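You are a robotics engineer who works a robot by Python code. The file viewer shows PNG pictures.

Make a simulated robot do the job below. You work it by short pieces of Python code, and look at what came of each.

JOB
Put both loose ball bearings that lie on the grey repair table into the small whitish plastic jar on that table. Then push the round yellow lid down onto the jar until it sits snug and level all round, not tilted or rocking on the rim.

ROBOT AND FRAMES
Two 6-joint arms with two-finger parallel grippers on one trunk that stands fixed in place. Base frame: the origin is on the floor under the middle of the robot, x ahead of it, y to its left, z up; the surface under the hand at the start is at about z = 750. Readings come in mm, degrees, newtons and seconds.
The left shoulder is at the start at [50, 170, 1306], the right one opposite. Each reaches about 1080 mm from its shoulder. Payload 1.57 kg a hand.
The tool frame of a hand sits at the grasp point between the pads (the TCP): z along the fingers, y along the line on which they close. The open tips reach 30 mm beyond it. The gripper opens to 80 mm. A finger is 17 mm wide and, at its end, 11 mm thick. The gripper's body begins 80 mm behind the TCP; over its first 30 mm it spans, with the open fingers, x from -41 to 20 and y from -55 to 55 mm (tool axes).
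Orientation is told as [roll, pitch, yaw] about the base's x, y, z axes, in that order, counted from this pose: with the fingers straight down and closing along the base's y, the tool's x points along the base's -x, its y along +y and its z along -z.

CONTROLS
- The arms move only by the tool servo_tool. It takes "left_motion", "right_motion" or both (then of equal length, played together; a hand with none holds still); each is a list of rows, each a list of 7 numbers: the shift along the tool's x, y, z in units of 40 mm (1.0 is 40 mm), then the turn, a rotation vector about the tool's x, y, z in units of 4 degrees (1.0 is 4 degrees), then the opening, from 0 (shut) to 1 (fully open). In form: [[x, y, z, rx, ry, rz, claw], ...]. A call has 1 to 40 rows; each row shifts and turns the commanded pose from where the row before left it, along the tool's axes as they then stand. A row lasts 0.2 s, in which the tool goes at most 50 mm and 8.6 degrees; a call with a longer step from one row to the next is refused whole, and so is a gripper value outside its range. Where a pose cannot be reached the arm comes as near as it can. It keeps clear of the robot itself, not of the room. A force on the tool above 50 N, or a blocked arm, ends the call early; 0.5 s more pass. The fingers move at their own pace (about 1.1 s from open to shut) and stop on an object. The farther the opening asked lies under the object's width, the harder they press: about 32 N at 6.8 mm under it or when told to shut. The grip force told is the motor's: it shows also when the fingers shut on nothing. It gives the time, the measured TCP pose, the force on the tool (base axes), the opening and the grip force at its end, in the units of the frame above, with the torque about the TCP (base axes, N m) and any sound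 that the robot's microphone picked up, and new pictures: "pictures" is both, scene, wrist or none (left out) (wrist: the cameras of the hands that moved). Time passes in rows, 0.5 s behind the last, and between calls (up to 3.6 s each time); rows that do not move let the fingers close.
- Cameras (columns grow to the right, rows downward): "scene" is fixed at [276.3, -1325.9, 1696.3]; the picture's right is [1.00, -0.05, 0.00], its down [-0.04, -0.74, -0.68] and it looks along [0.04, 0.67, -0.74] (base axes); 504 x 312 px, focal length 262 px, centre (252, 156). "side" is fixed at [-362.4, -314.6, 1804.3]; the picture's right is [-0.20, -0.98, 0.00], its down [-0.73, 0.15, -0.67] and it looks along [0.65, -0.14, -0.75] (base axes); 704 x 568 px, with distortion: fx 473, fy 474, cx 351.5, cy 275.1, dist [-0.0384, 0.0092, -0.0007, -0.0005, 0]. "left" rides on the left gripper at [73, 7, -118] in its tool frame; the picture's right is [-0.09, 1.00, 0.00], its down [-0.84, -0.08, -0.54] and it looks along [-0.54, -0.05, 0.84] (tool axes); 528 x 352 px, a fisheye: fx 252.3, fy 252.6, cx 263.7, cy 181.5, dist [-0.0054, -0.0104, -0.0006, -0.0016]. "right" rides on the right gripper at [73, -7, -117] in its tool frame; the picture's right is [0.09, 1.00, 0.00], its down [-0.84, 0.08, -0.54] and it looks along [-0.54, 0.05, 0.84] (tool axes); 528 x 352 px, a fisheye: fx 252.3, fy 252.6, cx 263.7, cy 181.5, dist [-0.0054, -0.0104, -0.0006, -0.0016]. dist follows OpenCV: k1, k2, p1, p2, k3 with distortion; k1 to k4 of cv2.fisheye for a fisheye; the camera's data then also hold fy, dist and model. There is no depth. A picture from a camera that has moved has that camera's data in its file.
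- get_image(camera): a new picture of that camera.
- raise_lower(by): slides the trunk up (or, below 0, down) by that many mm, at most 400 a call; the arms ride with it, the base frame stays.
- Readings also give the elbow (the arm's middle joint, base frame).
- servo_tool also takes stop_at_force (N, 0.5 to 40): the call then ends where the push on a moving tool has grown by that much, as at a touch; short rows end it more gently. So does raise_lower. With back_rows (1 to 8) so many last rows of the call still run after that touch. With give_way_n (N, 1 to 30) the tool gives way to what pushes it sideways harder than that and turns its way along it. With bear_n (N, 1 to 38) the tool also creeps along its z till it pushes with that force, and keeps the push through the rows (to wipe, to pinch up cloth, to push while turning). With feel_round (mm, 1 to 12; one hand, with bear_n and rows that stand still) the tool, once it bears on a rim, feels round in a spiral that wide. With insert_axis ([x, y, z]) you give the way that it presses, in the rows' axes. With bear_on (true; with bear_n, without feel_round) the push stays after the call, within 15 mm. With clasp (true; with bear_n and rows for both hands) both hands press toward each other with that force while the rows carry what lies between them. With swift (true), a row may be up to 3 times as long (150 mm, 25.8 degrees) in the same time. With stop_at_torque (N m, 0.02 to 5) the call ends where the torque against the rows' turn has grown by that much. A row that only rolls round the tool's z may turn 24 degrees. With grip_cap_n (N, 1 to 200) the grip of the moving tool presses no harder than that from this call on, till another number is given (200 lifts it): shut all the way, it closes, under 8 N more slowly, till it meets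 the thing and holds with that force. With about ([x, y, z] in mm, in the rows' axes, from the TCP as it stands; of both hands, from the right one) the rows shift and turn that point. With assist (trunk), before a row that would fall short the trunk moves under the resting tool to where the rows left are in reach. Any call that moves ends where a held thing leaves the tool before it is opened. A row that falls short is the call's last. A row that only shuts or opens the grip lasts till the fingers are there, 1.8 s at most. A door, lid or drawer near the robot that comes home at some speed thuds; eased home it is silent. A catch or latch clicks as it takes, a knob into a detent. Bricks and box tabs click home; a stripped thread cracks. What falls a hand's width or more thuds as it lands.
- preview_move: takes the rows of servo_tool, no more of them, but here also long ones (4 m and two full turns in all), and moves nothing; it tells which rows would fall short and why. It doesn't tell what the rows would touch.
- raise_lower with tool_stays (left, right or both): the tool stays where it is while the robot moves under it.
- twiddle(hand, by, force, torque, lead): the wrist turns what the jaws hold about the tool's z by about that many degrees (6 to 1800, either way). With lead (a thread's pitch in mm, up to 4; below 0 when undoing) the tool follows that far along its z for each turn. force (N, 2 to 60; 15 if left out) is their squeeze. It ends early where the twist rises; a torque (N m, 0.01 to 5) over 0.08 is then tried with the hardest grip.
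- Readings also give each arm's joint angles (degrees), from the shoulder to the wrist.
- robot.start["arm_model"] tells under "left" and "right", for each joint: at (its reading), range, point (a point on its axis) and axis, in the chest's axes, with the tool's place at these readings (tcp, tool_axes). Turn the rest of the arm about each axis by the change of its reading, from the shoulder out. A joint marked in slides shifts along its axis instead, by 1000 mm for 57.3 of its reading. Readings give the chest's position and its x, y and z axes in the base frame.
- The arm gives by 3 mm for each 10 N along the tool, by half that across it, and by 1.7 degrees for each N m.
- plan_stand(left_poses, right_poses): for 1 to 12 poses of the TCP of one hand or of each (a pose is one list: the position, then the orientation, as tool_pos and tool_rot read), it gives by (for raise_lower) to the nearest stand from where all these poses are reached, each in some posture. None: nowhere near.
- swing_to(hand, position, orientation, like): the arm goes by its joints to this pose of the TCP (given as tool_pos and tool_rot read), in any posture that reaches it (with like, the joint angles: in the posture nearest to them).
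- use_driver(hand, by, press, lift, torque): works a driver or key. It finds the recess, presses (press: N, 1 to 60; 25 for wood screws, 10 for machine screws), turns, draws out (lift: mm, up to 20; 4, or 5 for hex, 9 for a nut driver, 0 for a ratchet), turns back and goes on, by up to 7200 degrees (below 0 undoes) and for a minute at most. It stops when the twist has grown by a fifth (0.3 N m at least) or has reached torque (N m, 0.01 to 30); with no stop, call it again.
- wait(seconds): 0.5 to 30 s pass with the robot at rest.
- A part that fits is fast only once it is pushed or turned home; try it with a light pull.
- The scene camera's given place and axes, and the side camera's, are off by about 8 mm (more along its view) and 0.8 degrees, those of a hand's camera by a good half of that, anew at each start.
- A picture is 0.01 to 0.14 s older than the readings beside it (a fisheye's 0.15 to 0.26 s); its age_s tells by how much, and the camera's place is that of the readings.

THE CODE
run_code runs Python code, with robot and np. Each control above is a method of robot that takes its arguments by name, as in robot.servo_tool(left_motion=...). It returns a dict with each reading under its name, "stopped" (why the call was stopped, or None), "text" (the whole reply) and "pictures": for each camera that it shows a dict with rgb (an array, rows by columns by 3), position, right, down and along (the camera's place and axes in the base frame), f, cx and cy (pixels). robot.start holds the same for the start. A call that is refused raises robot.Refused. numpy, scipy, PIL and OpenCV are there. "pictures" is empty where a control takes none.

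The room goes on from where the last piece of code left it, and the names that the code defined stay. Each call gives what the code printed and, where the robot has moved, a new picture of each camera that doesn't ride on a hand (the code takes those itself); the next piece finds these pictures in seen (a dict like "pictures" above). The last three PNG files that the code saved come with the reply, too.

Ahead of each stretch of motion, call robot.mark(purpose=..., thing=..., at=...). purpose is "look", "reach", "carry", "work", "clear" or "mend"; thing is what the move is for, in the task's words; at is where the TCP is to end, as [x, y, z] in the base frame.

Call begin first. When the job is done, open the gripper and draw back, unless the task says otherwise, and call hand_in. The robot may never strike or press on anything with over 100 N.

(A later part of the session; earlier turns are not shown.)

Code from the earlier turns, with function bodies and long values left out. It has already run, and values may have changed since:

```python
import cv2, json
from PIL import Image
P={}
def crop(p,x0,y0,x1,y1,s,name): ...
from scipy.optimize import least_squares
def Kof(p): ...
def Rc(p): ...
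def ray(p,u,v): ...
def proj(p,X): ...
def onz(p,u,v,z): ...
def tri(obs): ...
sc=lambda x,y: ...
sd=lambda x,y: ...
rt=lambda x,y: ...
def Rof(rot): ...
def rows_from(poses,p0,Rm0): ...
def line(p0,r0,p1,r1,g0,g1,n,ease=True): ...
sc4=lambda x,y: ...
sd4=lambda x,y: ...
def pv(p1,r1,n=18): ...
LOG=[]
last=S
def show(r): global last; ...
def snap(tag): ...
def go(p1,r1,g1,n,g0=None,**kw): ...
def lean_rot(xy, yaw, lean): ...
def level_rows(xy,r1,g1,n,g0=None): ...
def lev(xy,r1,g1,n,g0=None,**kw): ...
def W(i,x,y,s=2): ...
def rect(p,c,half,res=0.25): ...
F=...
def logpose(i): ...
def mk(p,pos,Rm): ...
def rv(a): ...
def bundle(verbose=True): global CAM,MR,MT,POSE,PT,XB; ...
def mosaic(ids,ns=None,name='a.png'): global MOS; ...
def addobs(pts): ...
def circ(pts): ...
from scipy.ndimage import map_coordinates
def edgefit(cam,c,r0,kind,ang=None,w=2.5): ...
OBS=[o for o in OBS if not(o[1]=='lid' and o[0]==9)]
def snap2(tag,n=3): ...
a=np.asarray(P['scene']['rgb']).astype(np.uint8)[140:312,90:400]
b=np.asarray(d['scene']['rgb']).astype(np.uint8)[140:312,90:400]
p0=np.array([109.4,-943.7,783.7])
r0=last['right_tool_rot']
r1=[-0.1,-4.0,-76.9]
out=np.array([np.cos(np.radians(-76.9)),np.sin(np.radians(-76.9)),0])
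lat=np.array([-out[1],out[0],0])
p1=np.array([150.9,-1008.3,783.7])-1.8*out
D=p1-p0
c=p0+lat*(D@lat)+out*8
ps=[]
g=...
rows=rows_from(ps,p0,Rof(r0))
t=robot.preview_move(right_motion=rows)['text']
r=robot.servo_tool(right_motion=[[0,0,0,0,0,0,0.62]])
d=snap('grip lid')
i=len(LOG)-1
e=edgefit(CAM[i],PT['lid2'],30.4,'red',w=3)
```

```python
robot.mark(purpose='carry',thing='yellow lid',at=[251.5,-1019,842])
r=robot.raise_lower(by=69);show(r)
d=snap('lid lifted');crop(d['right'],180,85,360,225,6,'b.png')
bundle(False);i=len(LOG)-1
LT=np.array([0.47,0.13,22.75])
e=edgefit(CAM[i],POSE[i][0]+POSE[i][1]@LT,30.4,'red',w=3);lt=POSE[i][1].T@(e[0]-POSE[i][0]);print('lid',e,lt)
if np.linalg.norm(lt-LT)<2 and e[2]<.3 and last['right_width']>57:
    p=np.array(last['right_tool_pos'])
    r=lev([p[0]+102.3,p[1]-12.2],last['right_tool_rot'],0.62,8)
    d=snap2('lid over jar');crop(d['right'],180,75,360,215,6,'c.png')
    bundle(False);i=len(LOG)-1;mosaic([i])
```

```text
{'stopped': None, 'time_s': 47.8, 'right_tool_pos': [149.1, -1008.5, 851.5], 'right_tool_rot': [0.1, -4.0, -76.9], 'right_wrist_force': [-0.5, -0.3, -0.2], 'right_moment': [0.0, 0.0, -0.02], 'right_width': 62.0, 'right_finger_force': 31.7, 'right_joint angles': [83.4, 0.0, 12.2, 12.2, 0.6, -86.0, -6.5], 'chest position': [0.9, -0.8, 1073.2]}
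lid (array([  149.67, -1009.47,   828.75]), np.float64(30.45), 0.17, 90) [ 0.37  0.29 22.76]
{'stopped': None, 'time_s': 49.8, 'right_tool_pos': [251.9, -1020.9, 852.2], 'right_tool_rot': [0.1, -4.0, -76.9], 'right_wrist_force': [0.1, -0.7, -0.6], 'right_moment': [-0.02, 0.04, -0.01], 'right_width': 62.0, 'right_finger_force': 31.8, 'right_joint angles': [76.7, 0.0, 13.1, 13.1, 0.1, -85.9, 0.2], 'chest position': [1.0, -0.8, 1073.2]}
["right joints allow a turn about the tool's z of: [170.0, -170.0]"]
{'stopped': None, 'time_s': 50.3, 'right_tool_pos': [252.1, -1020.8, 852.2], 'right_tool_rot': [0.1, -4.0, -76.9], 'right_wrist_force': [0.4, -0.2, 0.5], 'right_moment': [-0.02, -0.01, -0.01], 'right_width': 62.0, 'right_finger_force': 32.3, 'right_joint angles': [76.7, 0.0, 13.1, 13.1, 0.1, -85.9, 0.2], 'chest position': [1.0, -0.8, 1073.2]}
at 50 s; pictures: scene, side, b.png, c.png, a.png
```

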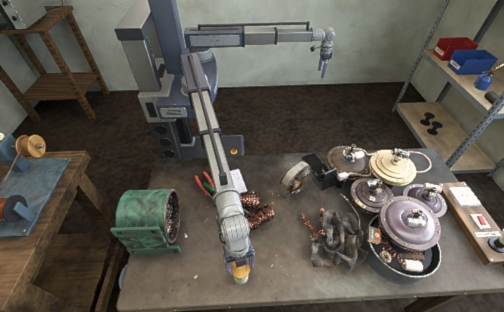

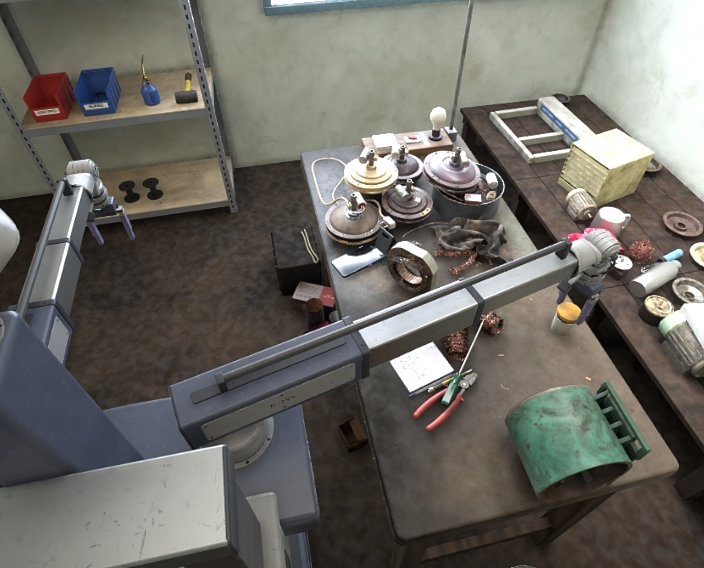

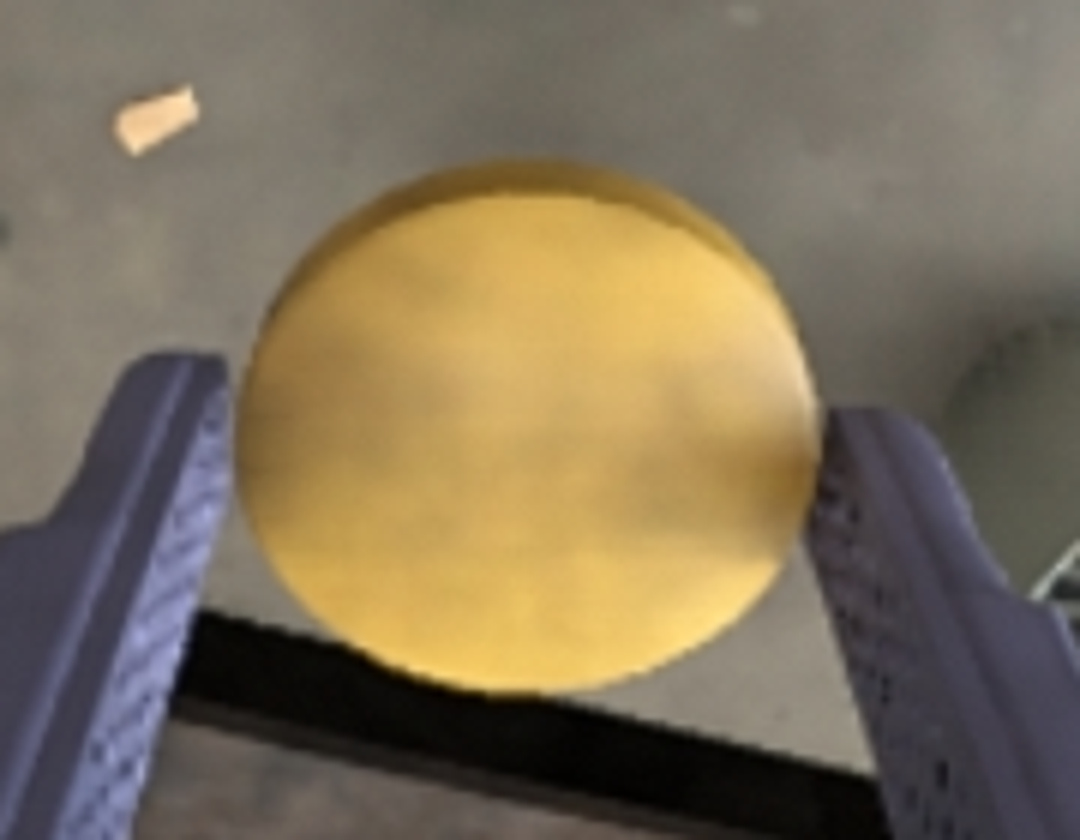

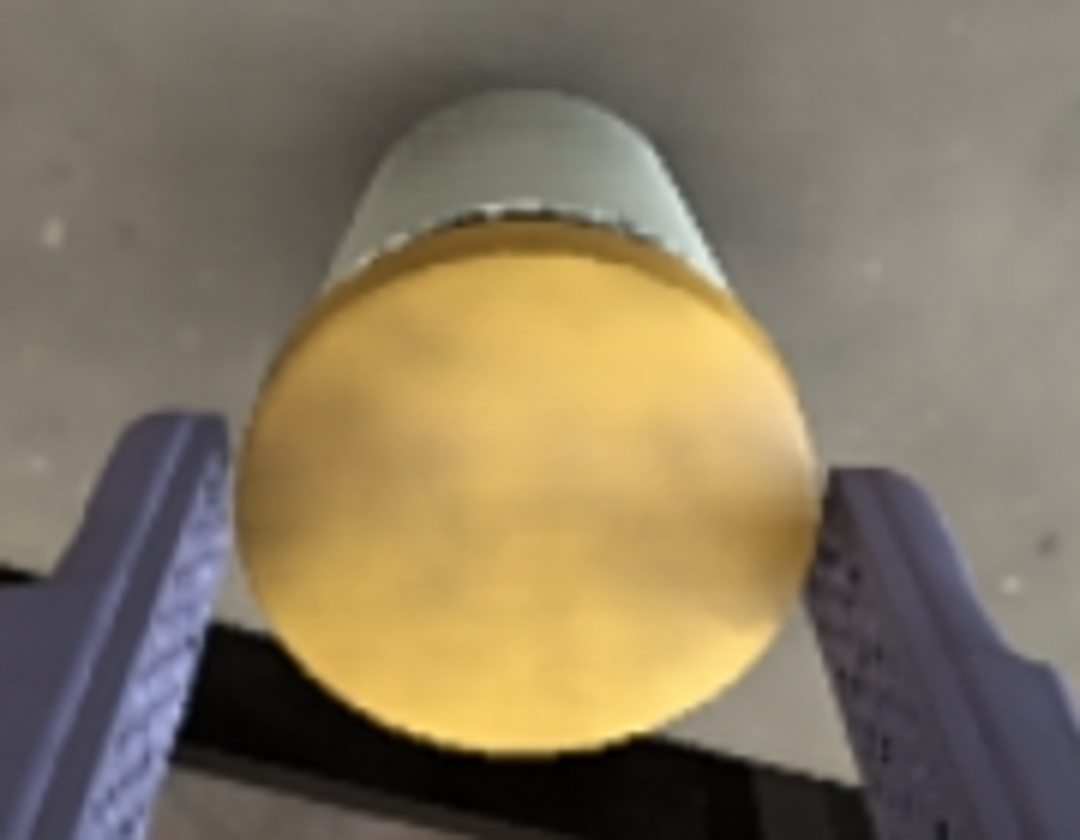

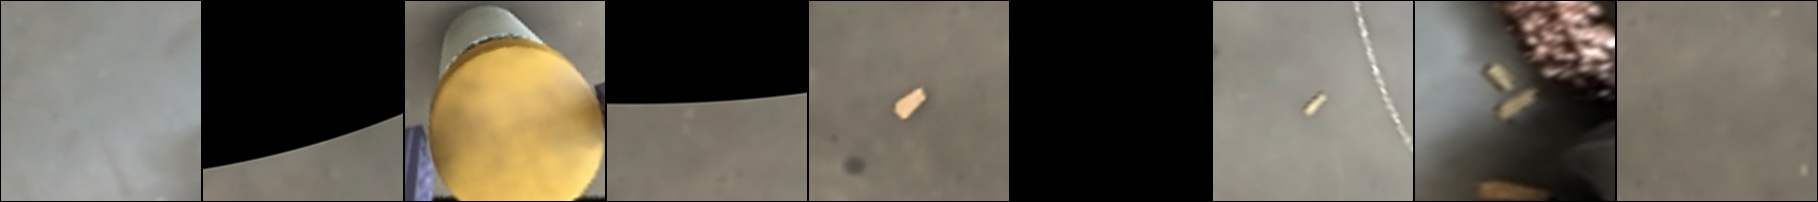

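```python
addobs([(910,103),(1315,103),(1515,104)]);bundle(False);i=len(LOG)-1
lidz=(POSE[i][0]+POSE[i][1]@LT)[2]
e=edgefit(CAM[i],POSE[i][0]+POSE[i][1]@LT,30.4,'red',w=2);print('lid',e,'jar',PT['jar'],'pose',POSE[i][0],POSE[14][0])
D=PT['jar']-e[0];print('out',D@out,'lat',D@lat)
ej=edgefit(CAM[14],PT['jar'],27.5,'ridge');print(ej)
tiles=[]
for z,rr_ in [(PT['jar'][2],27.4),(751.3,26)]:
    row=[]
    for k in [14,i]:
        t=rect(CAM[k],[*PT['jar'][:2],z],45,0.15).copy()
        for a in np.radians(np.arange(0,360,6)):
            cv2.circle(t,(int(round(299.5+rr_*np.cos(a)/.15)),int(round(299.5-rr_*np.sin(a)/.15))),1,(255,0,0),-1)
        row.append(t)
    tiles.append(np.hstack(row))
Image.fromarray(np.vstack(tiles)).save('a.png')
# jar body shift between the two pictures
A,B=[cv2.cvtColor(rect(CAM[k],[*PT['jar'][:2],760],50,0.25),cv2.COLOR_RGB2GRAY).astype(np.float32) for k in [14,i]]
crop(LOG[i]['side'],540,285,600,345,14,'b.png');crop(LOG[i]['scene'],220,250,260,290,20,'c.png')
```

```text
lid (array([  252.18, -1021.58,   829.26]), np.float64(30.53), 0.18, 90) jar [  252.12 -1020.64   809.61] pose [  251.77 -1020.39   851.99] [  249.51 -1019.32   853.27]
out -0.919678288758654 lat 0.15655830292405648
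(array([  252.2 , -1020.76,   809.61]), np.float64(27.4), 0.1, 69)
at 50 s; pictures: a.png, b.png, c.png
```

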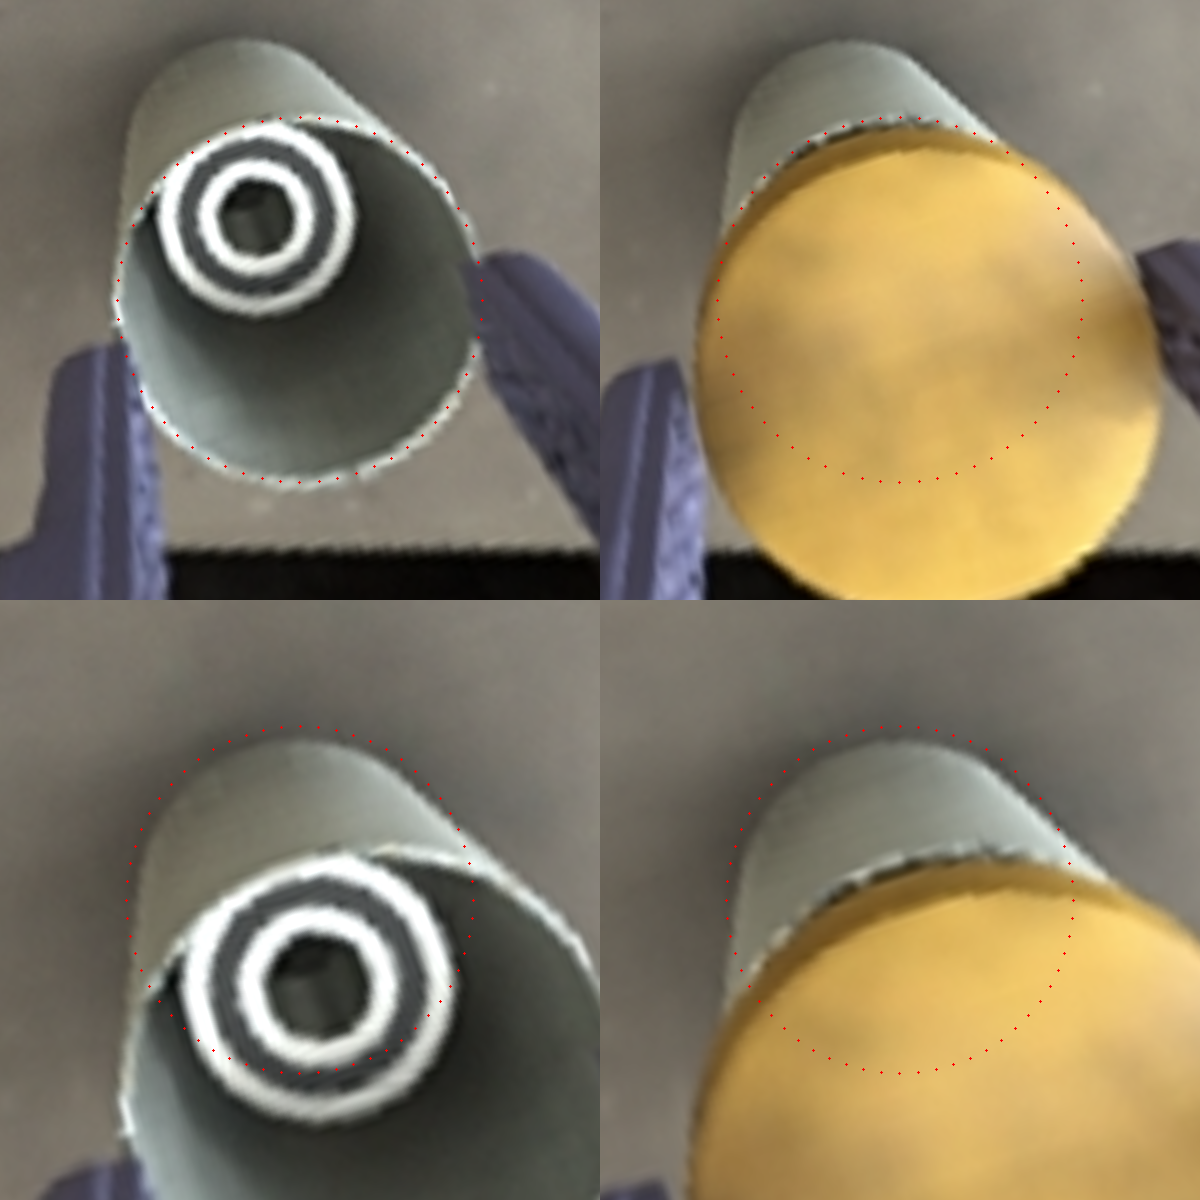

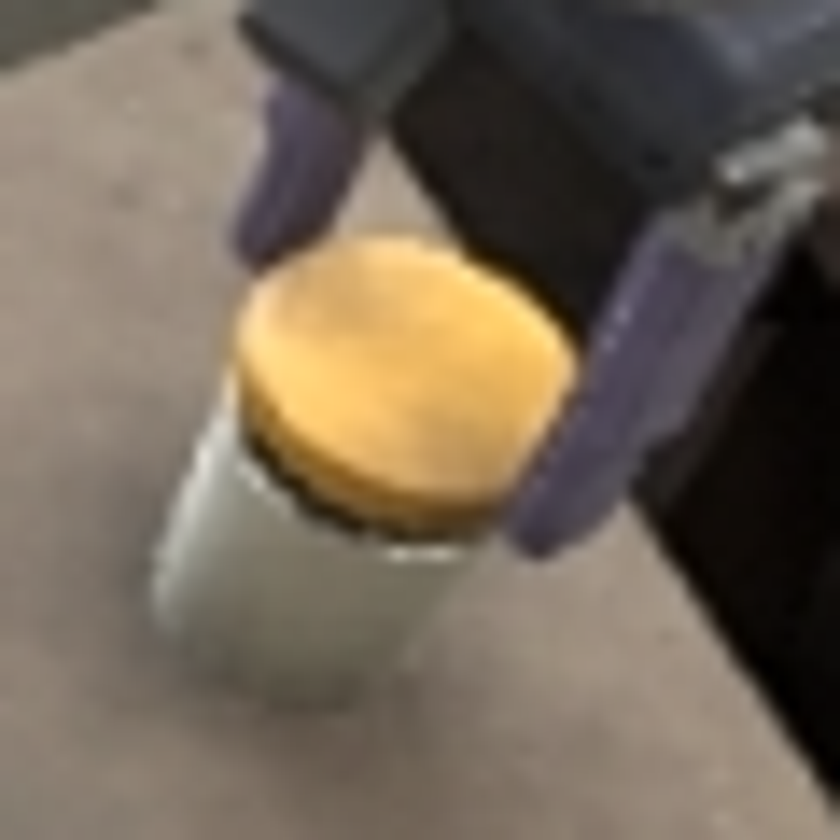

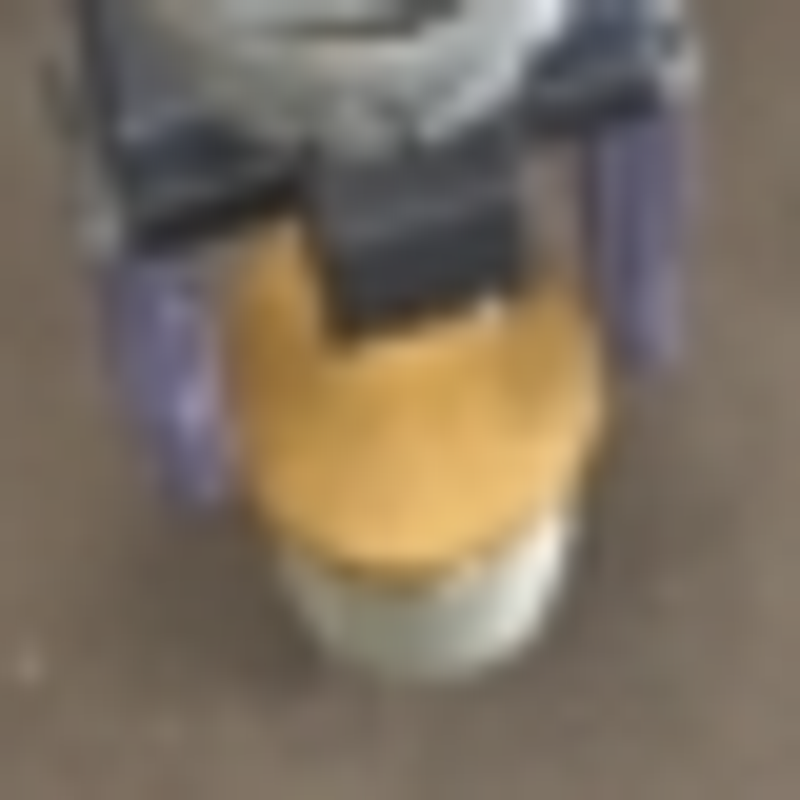

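```python
robot.mark(purpose='work',thing='yellow lid',at=[252,-1020.5,834])
r=robot.raise_lower(by=-22,stop_at_force=6);show(r)
d=snap2('lid touch');crop(d['right'],180,75,360,215,6,'c.png');crop(d['side'],540,285,600,345,14,'b.png')
bundle(False);i=len(LOG)-1;mosaic([i])
```

```text
{'stopped': 'the force on the tool changed by as much as was asked; the commanded pose is now the measured one', 'time_s': 52.2, 'right_tool_pos': [252.5, -1018.9, 833.9], 'right_tool_rot': [0.1, -4.1, -76.9], 'right_wrist_force': [0.3, -1.4, 1.9], 'right_moment': [0.0, 0.06, 0.0], 'right_width': 62.0, 'right_finger_force': 31.8, 'right_joint angles': [76.6, 0.0, 13.1, 13.1, 0.0, -85.9, 0.3], 'chest position': [0.5, -0.3, 1053.5]}
['stopped: the force on the tool changed by as much as was asked; the commanded pose is now the measured one']
{'stopped': None, 'time_s': 52.8, 'right_tool_pos': [252.5, -1018.8, 833.9], 'right_tool_rot': [0.1, -4.1, -76.9], 'right_wrist_force': [-0.8, 0.4, 2.7], 'right_moment': [-0.02, 0.02, -0.01], 'right_width': 62.0, 'right_finger_force': 32.2, 'right_joint angles': [76.6, 0.0, 13.1, 13.1, 0.0, -85.9, 0.3], 'chest position': [0.5, -0.3, 1053.6]}
at 53 s; pictures: scene, side, c.png, b.png, a.png
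```

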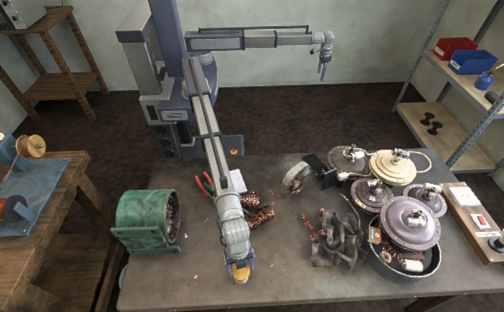

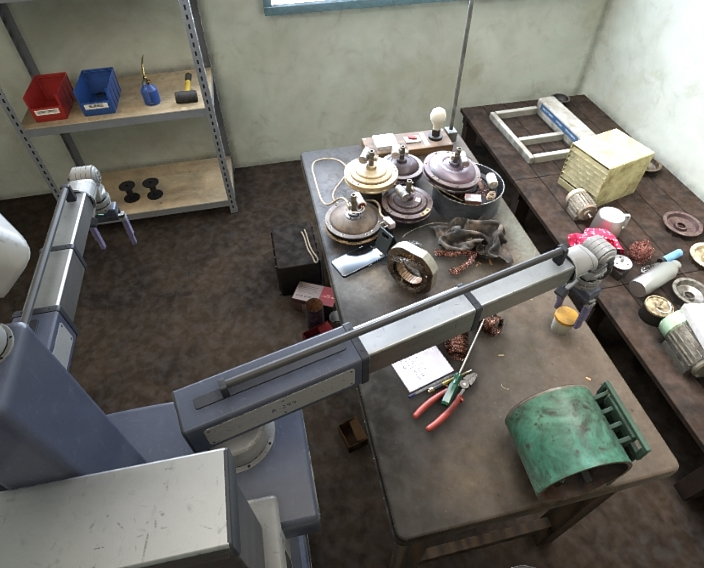

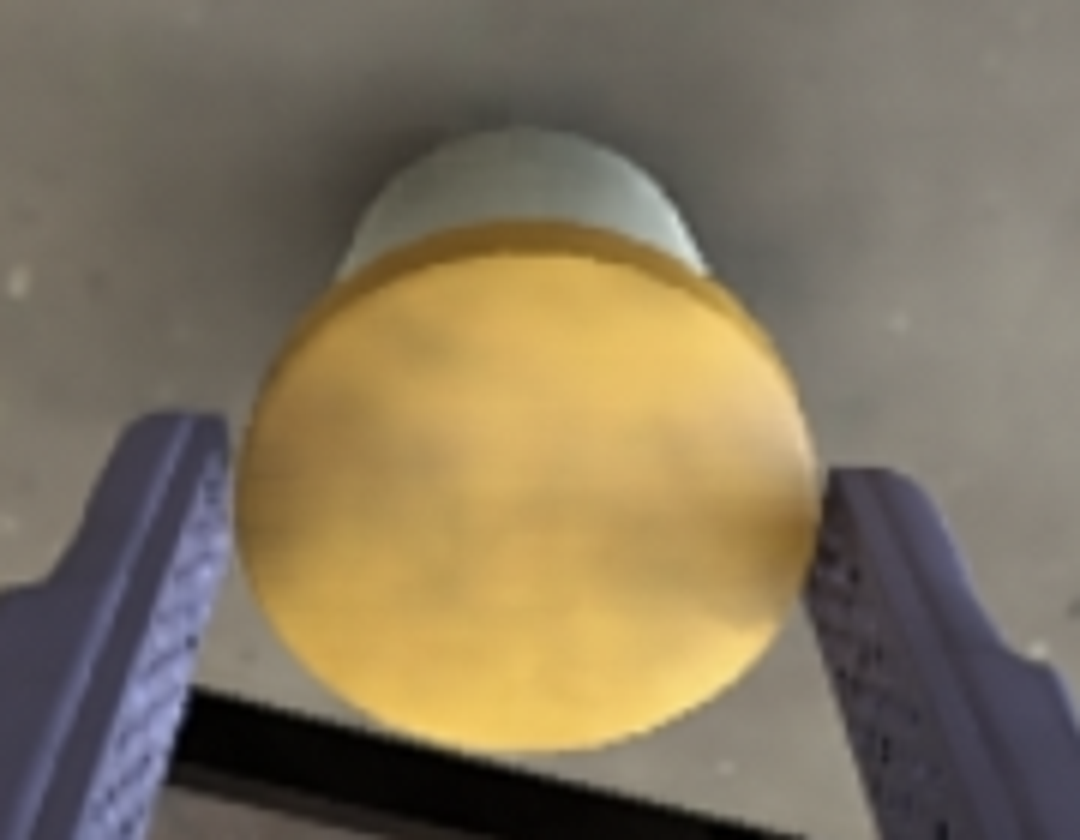

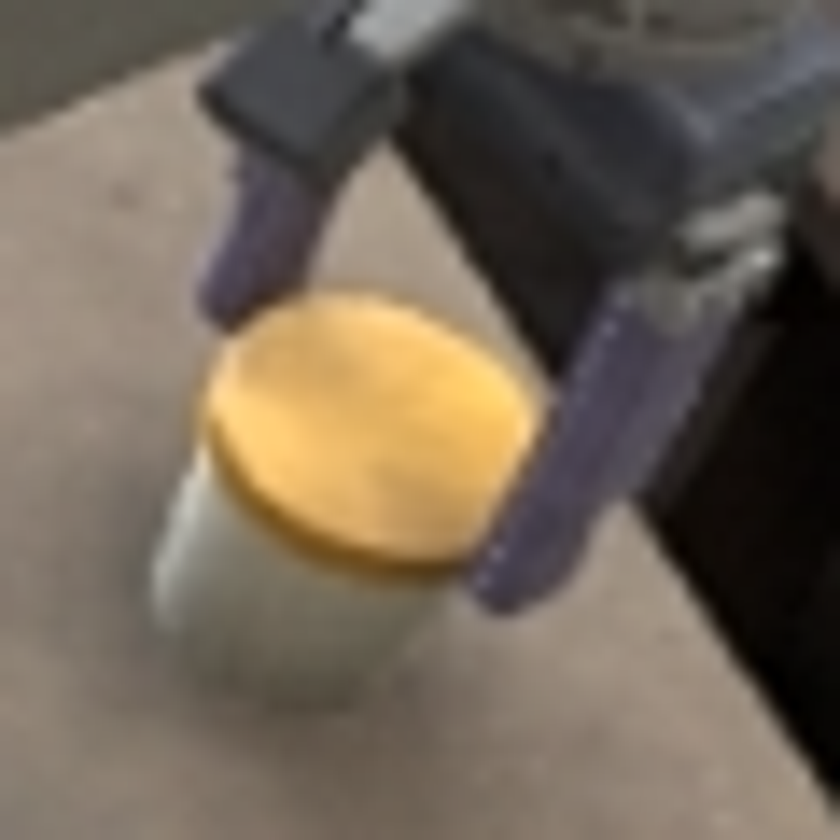

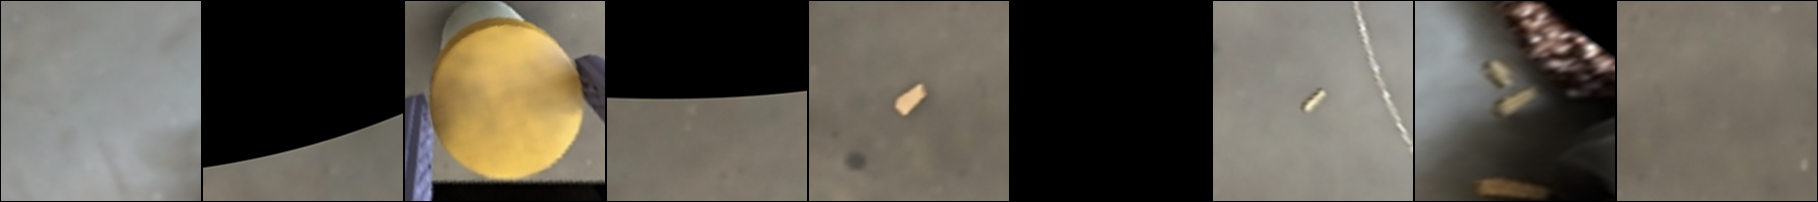

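```python
addobs([(911,99),(1313,99),(1514,102)])
robot.mark(purpose='work',thing='yellow lid',at=[252,-1020,832])
r=robot.raise_lower(by=-6,stop_at_force=25);show(r)
d=snap2('lid press');crop(d['right'],180,75,360,215,6,'c.png');crop(d['side'],540,285,600,345,14,'b.png')
bundle(False);i=len(LOG)-1;mosaic([i])
```

```text
{'stopped': None, 'time_s': 53.8, 'right_tool_pos': [251.2, -1020.2, 830.0], 'right_tool_rot': [0.1, -4.5, -76.9], 'right_wrist_force': [0.3, -1.6, 23.8], 'right_moment': [-0.08, 0.01, 0.0], 'right_width': 62.0, 'right_finger_force': 31.9, 'right_joint angles': [76.6, 0.0, 13.1, 13.1, 0.1, -85.7, 0.2], 'chest position': [-0.2, 1.3, 1047.8]}
{'stopped': None, 'time_s': 54.3, 'right_tool_pos': [251.2, -1020.1, 830.0], 'right_tool_rot': [0.1, -4.3, -76.9], 'right_wrist_force': [0.2, -1.3, 22.9], 'right_moment': [-0.05, 0.06, 0.05], 'right_width': 61.9, 'right_finger_force': 32.4, 'right_joint angles': [76.6, 0.0, 13.1, 13.1, 0.1, -85.7, 0.2], 'chest position': [-0.2, 1.3, 1047.7]}
at 54 s; pictures: scene, side, c.png, b.png, a.png
```

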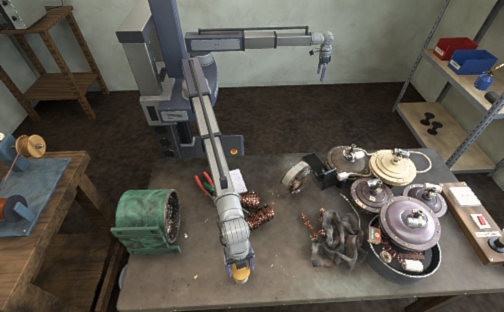

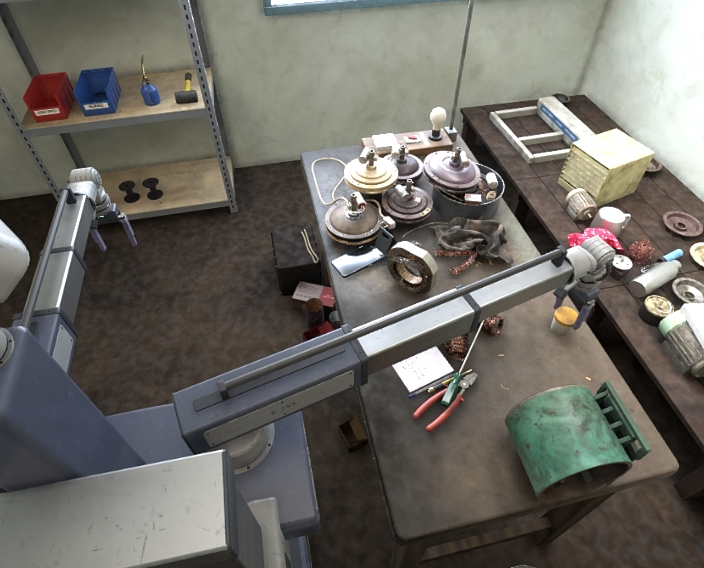

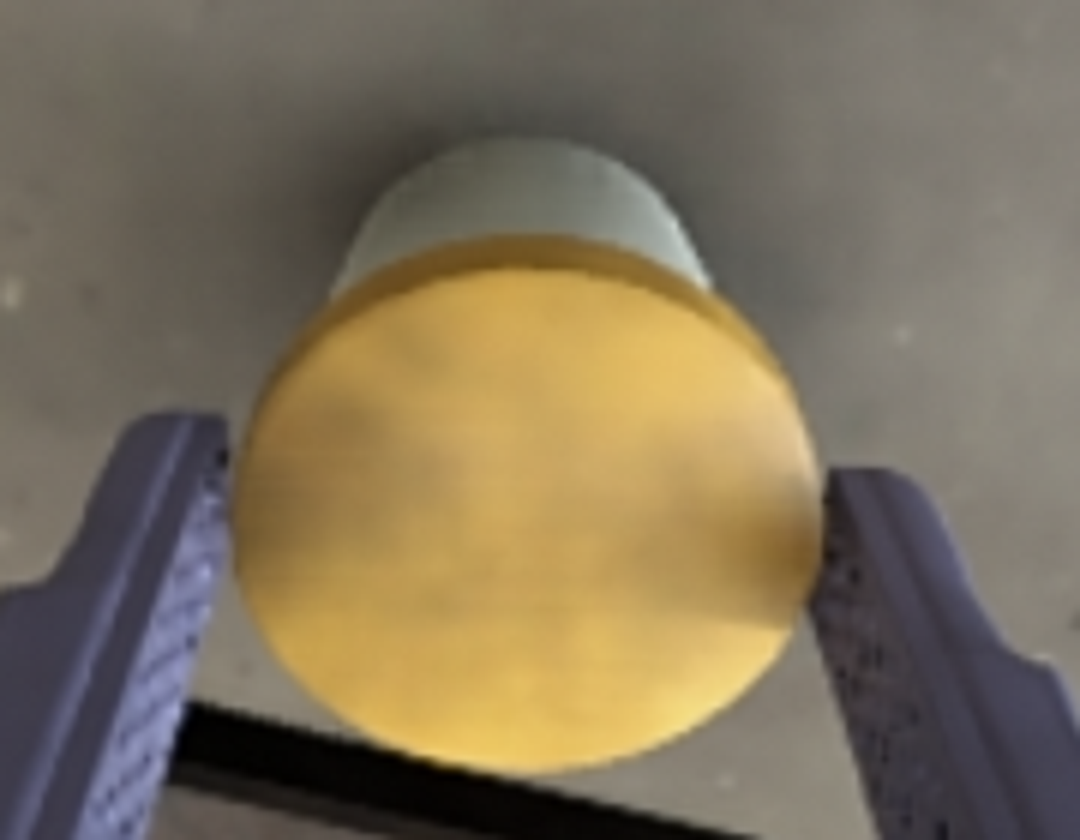

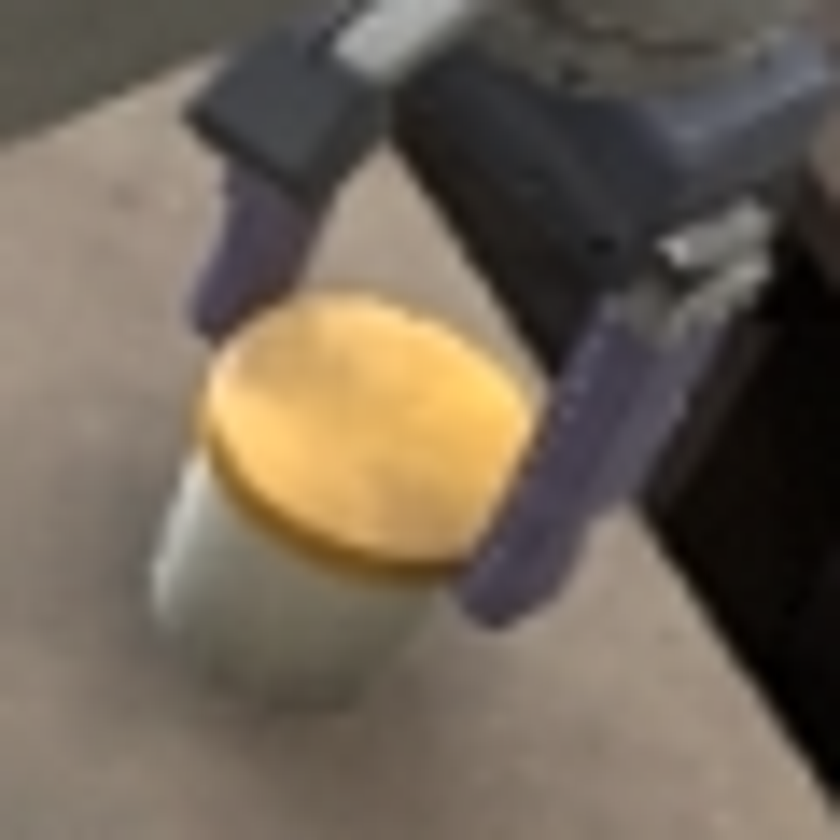

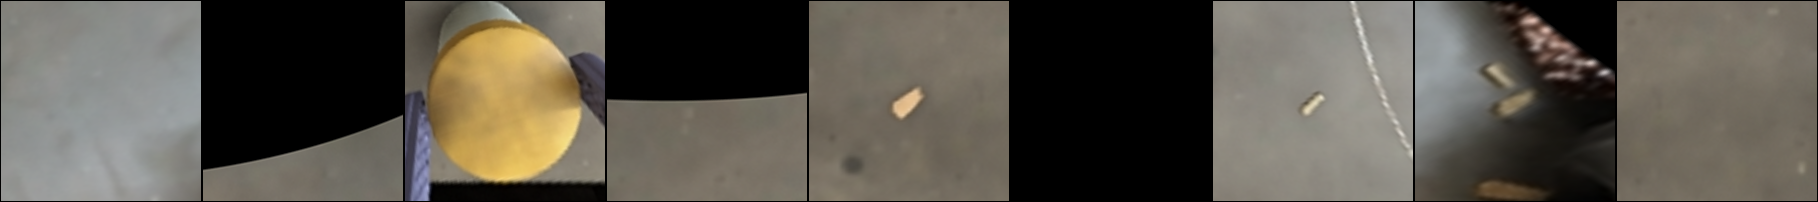

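```python
addobs([(908,103),(1312,103),(1513,104)]);bundle(False)
def lidfit(cam,c,ang=range(0,360,4),r0=30.45):
    im=np.asarray(cam['rgb']).astype(float);ch=im[...,0];c=np.array(c,float)
    c=edgefit(cam,c,r0,'red')[0];rs=np.arange(r0-1.5,r0+1.5,.05);rays=[]
    for a in np.radians(list(ang)):
        X=np.c_[c[0]+rs*np.cos(a),c[1]+rs*np.sin(a),np.full(len(rs),c[2])];uv=proj(cam,X)
        v=map_coordinates(ch,[uv[:,1],uv[:,0]],order=3,mode='nearest');rays.append(ray(cam,*uv[np.argmin(np.gradient(v))])[1])
    rays=np.array(rays);o=cam['position']
    def res(x):
        n=np.array([np.tan(np.radians(x[3])),np.tan(np.radians(x[4])),1]);t=((x[:3]-o)@n)/(rays@n)
        return np.linalg.norm(o+rays*t[:,None]-x[:3],axis=1)-r0
    return least_squares(res,[*c,0,0],loss='cauchy',f_scale=.2).x
print('on table',lidfit(CAM[18],PT['lid2']))
print('over',lidfit(CAM[21],[252,-1021,829]))
for k in [22,23]: print(LOG[k]['tag'],lidfit(CAM[k],[252,-1021,811]),POSE[k][0])
print('rim',PT['jar'])
robot.mark(purpose='work',thing='yellow lid',at=[252,-1020,837])
r=robot.raise_lower(by=8);show(r)
d=snap2('pull');crop(d['right'],180,75,360,215,6,'c.png')
Image.fromarray(np.hstack([np.asarray(L['side']['rgb']).astype(np.uint8)[290:345,540:595] for L in LOG[-2:]])).resize((110*12,55*12),Image.BICUBIC).save('b.png')
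```

```text
on table [  150.86 -1008.53   760.37    -0.14    -0.29]
over [  252.07 -1021.15   830.03     0.36    -0.36]
lid touch [  252.46 -1021.06   810.67    -0.01     0.58] [  251.77 -1019.8    833.75]
lid press [  252.27 -1020.99   809.87    -0.21     1.16] [  251.4  -1019.06   830.38]
rim [  252.14 -1020.67   809.58]
{'stopped': None, 'time_s': 55.1, 'right_tool_pos': [251.2, -1019.5, 834.4], 'right_tool_rot': [0.1, -4.0, -76.8], 'right_wrist_force': [0.1, -0.3, 0.2], 'right_moment': [-0.03, -0.01, -0.03], 'right_width': 61.9, 'right_finger_force': 32.1, 'right_joint angles': [76.7, 0.0, 13.1, 13.1, 0.1, -86.0, 0.2], 'chest position': [0.9, 0.4, 1055.8]}
{'stopped': None, 'time_s': 55.6, 'right_tool_pos': [251.2, -1019.7, 834.2], 'right_tool_rot': [0.1, -4.0, -76.8], 'right_wrist_force': [-0.2, 0.1, -0.1], 'right_moment': [0.0, 0.02, -0.02], 'right_width': 61.9, 'right_finger_force': 32.6, 'right_joint angles': [76.7, 0.0, 13.1, 13.1, 0.1, -85.9, 0.2], 'chest position': [1.0, 0.3, 1055.8]}
at 56 s; pictures: scene, side, c.png, b.png
```

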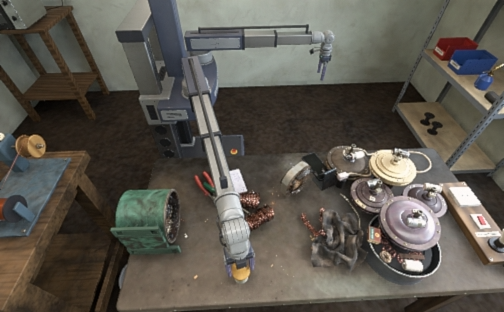

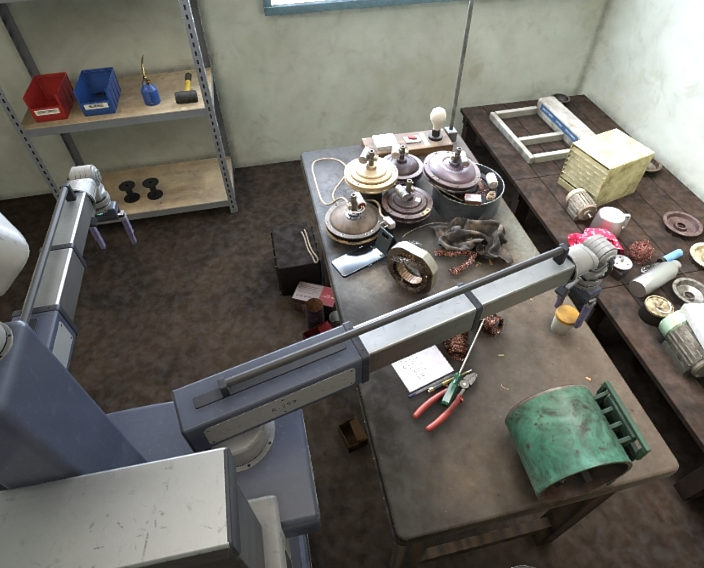

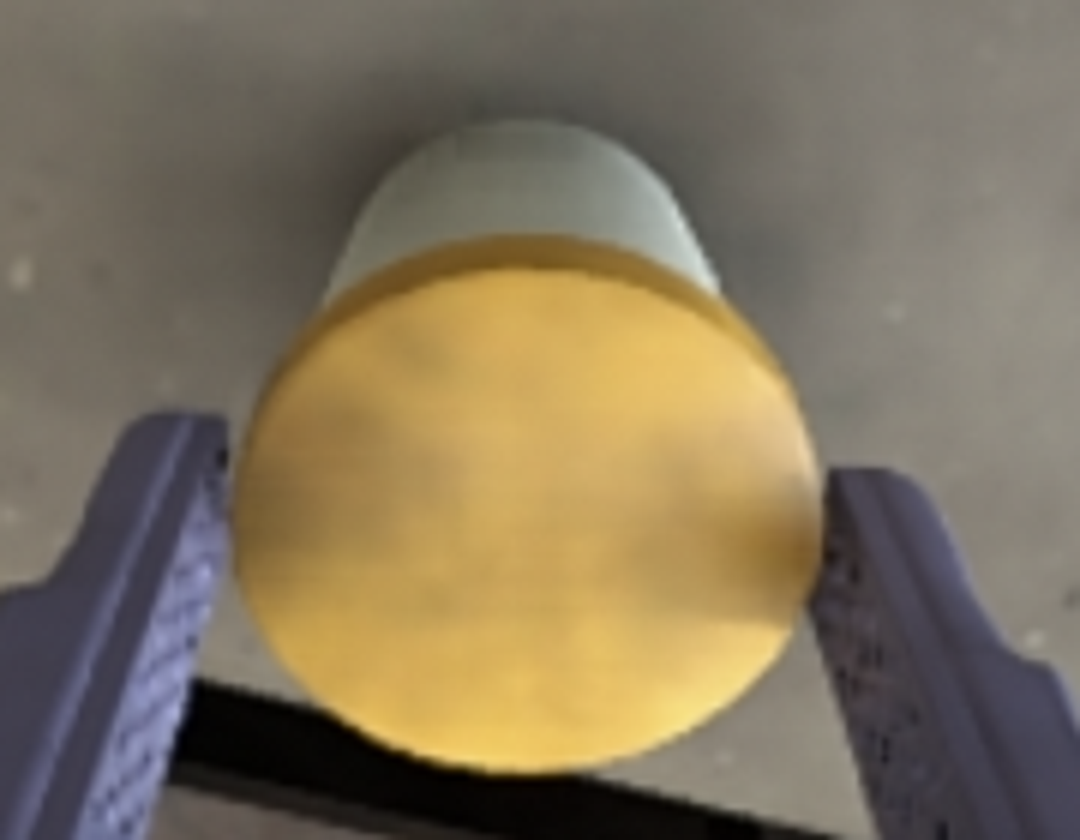

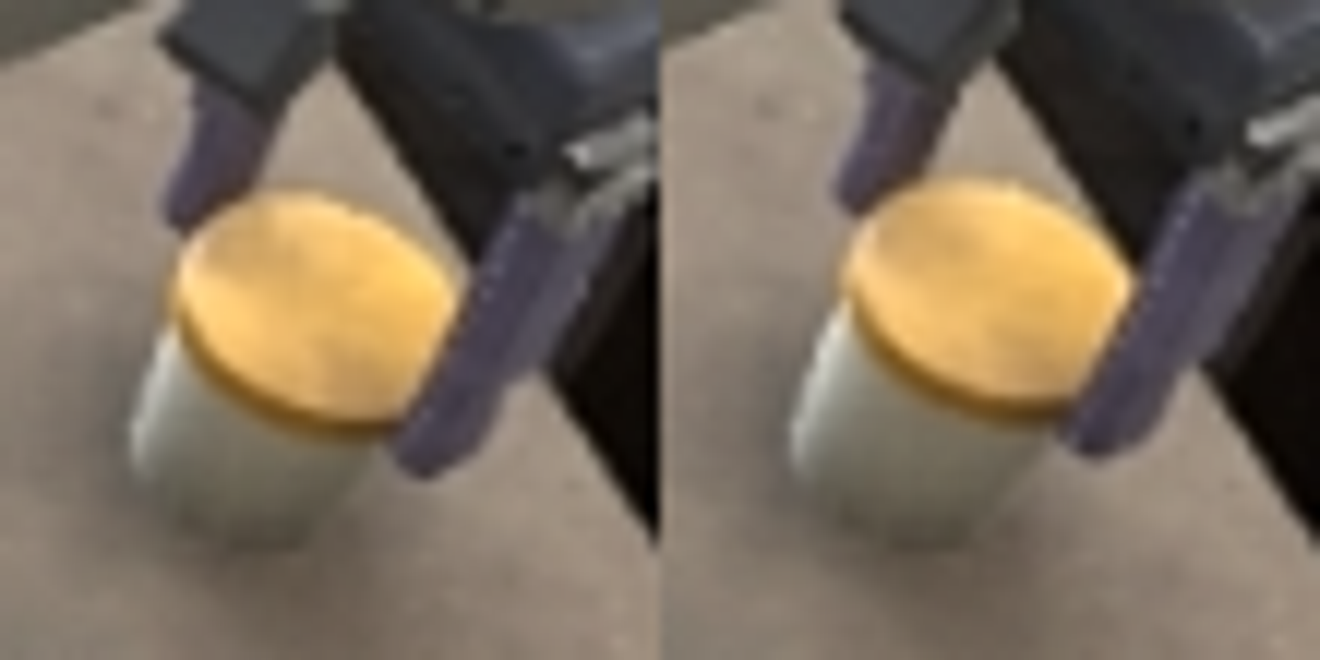

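```python
robot.mark(purpose='mend',thing='yellow lid',at=[251.5,-1020,848])
r=robot.raise_lower(by=14);show(r)
d=snap2('lid clear');crop(d['right'],180,75,360,215,6,'c.png');crop(d['side'],540,285,600,345,14,'b.png')
bundle(False);i=len(LOG)-1
print(lidfit(CAM[i],[252,-1021,829]),POSE[i][0])
t=rect(CAM[i],PT['jar'],45,0.15).copy()
for a in np.radians(np.arange(0,360,6)):
    cv2.circle(t,(int(round(299.5+27.4*np.cos(a)/.15)),int(round(299.5-27.4*np.sin(a)/.15))),1,(255,0,0),-1)
Image.fromarray(t).save('a.png')
```

```text
{'stopped': None, 'time_s': 56.3, 'right_tool_pos': [251.8, -1020.0, 849.5], 'right_tool_rot': [0.1, -4.0, -76.8], 'right_wrist_force': [0.3, 0.1, -0.3], 'right_moment': [-0.02, 0.0, 0.0], 'right_width': 61.9, 'right_finger_force': 32.0, 'right_joint angles': [76.7, 0.0, 13.1, 13.1, 0.1, -85.9, 0.2], 'chest position': [0.1, -1.1, 1070.9]}
{'stopped': None, 'time_s': 56.8, 'right_tool_pos': [251.6, -1020.5, 849.6], 'right_tool_rot': [0.1, -4.0, -76.8], 'right_wrist_force': [-0.2, -0.1, 0.0], 'right_moment': [0.04, 0.0, -0.01], 'right_width': 61.9, 'right_finger_force': 31.5, 'right_joint angles': [76.7, 0.0, 13.1, 13.1, 0.1, -85.9, 0.2], 'chest position': [-1.0, -1.4, 1071.3]}
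[  252.11 -1021.96   829.71     0.32     0.52] [  251.5  -1020.4    849.51]
at 57 s; pictures: scene, side, c.png, b.png, a.png
```

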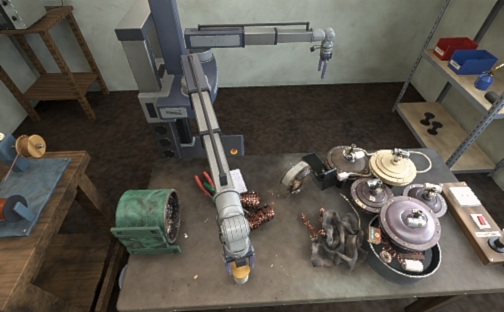

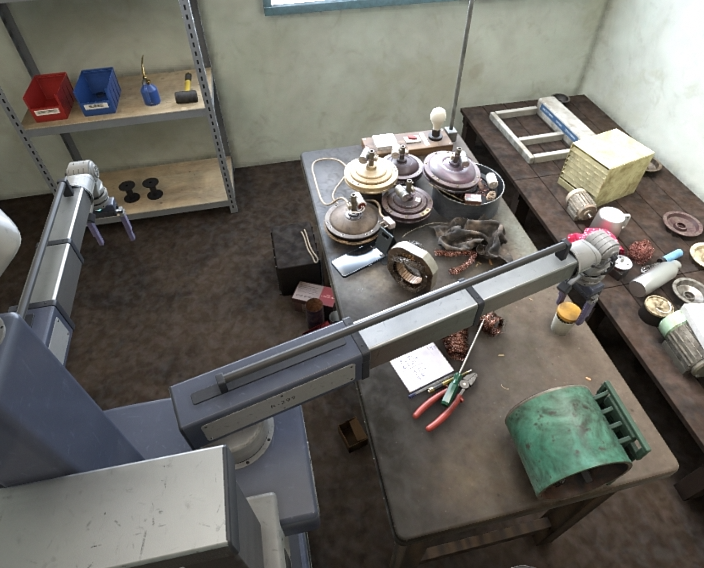

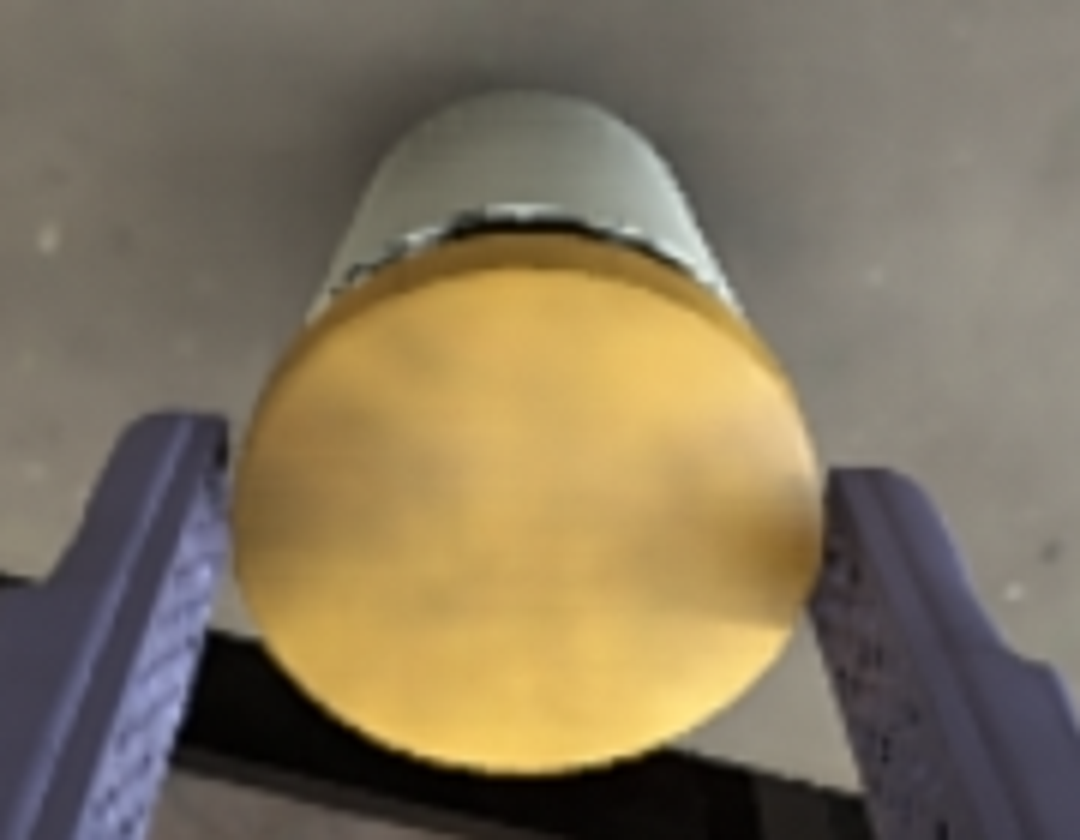

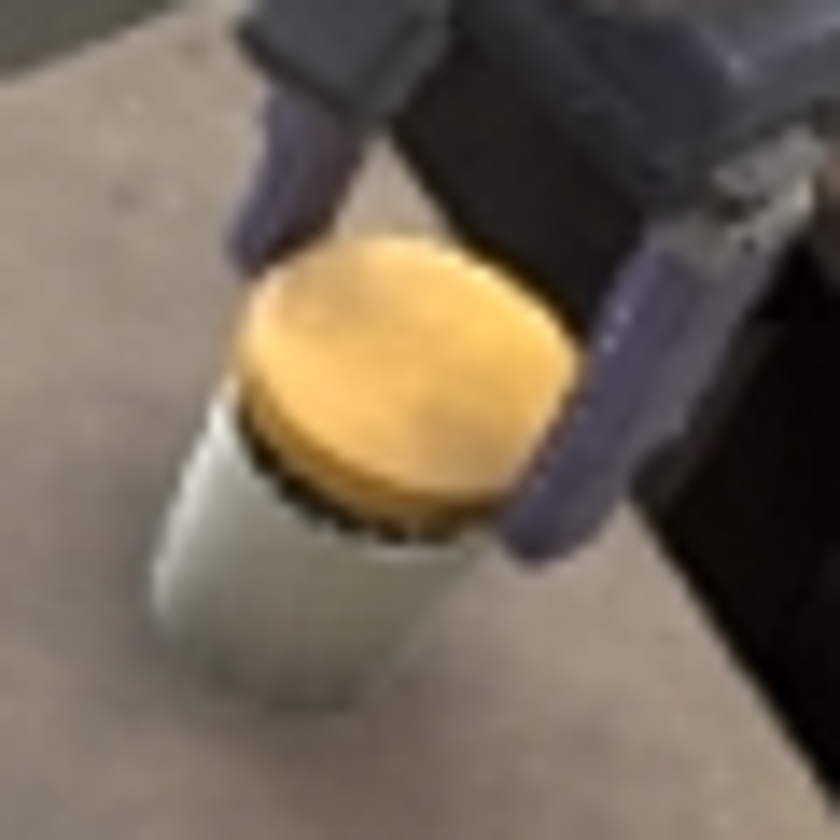

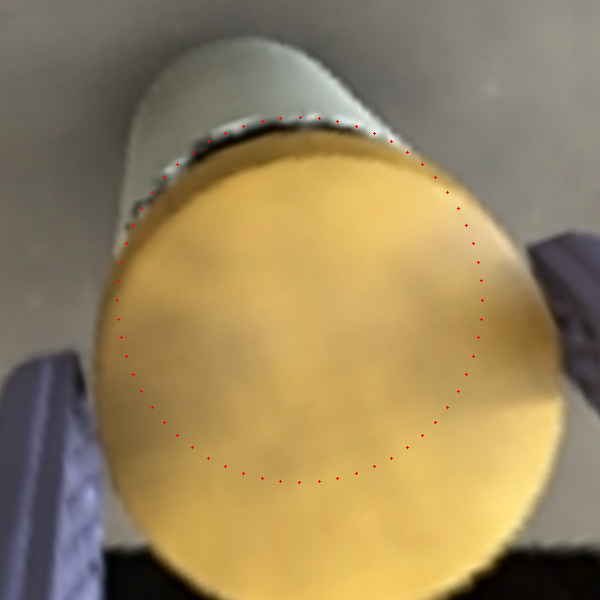

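```python
robot.mark(purpose='work',thing='yellow lid',at=[251.5,-1020,830])
r=robot.raise_lower(by=-23,stop_at_force=8);show(r)
d=snap2('lid seated 2');crop(d['right'],180,75,360,215,6,'c.png');crop(d['side'],540,285,600,345,14,'b.png')
bundle(False);i=len(LOG)-1
print(lidfit(CAM[i],[252,-1021,811]),POSE[i][0])
```

```text
{'stopped': 'the force on the tool changed by as much as was asked; the commanded pose is now the measured one', 'time_s': 58.8, 'right_tool_pos': [251.7, -1020.7, 831.3], 'right_tool_rot': [0.1, -4.0, -76.8], 'right_wrist_force': [-1.0, 0.8, 1.6], 'right_moment': [-0.05, 0.01, 0.0], 'right_width': 61.9, 'right_finger_force': 31.7, 'right_joint angles': [76.7, 0.0, 13.1, 13.1, 0.1, -85.9, 0.2], 'chest position': [0.5, -0.9, 1049.2]}
['stopped: the force on the tool changed by as much as was asked; the commanded pose is now the measured one']
{'stopped': None, 'time_s': 59.3, 'right_tool_pos': [251.7, -1020.8, 831.3], 'right_tool_rot': [0.1, -4.1, -76.8], 'right_wrist_force': [-0.8, 1.0, 1.4], 'right_moment': [-0.03, 0.0, 0.01], 'right_width': 61.9, 'right_finger_force': 31.2, 'right_joint angles': [76.7, 0.0, 13.1, 13.1, 0.1, -85.9, 0.2], 'chest position': [0.5, -0.9, 1049.3]}
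[  252.33 -1022.51   810.91    -0.3      0.86] [  251.53 -1020.63   831.44]
at 59 s; pictures: scene, side, c.png, b.png
```

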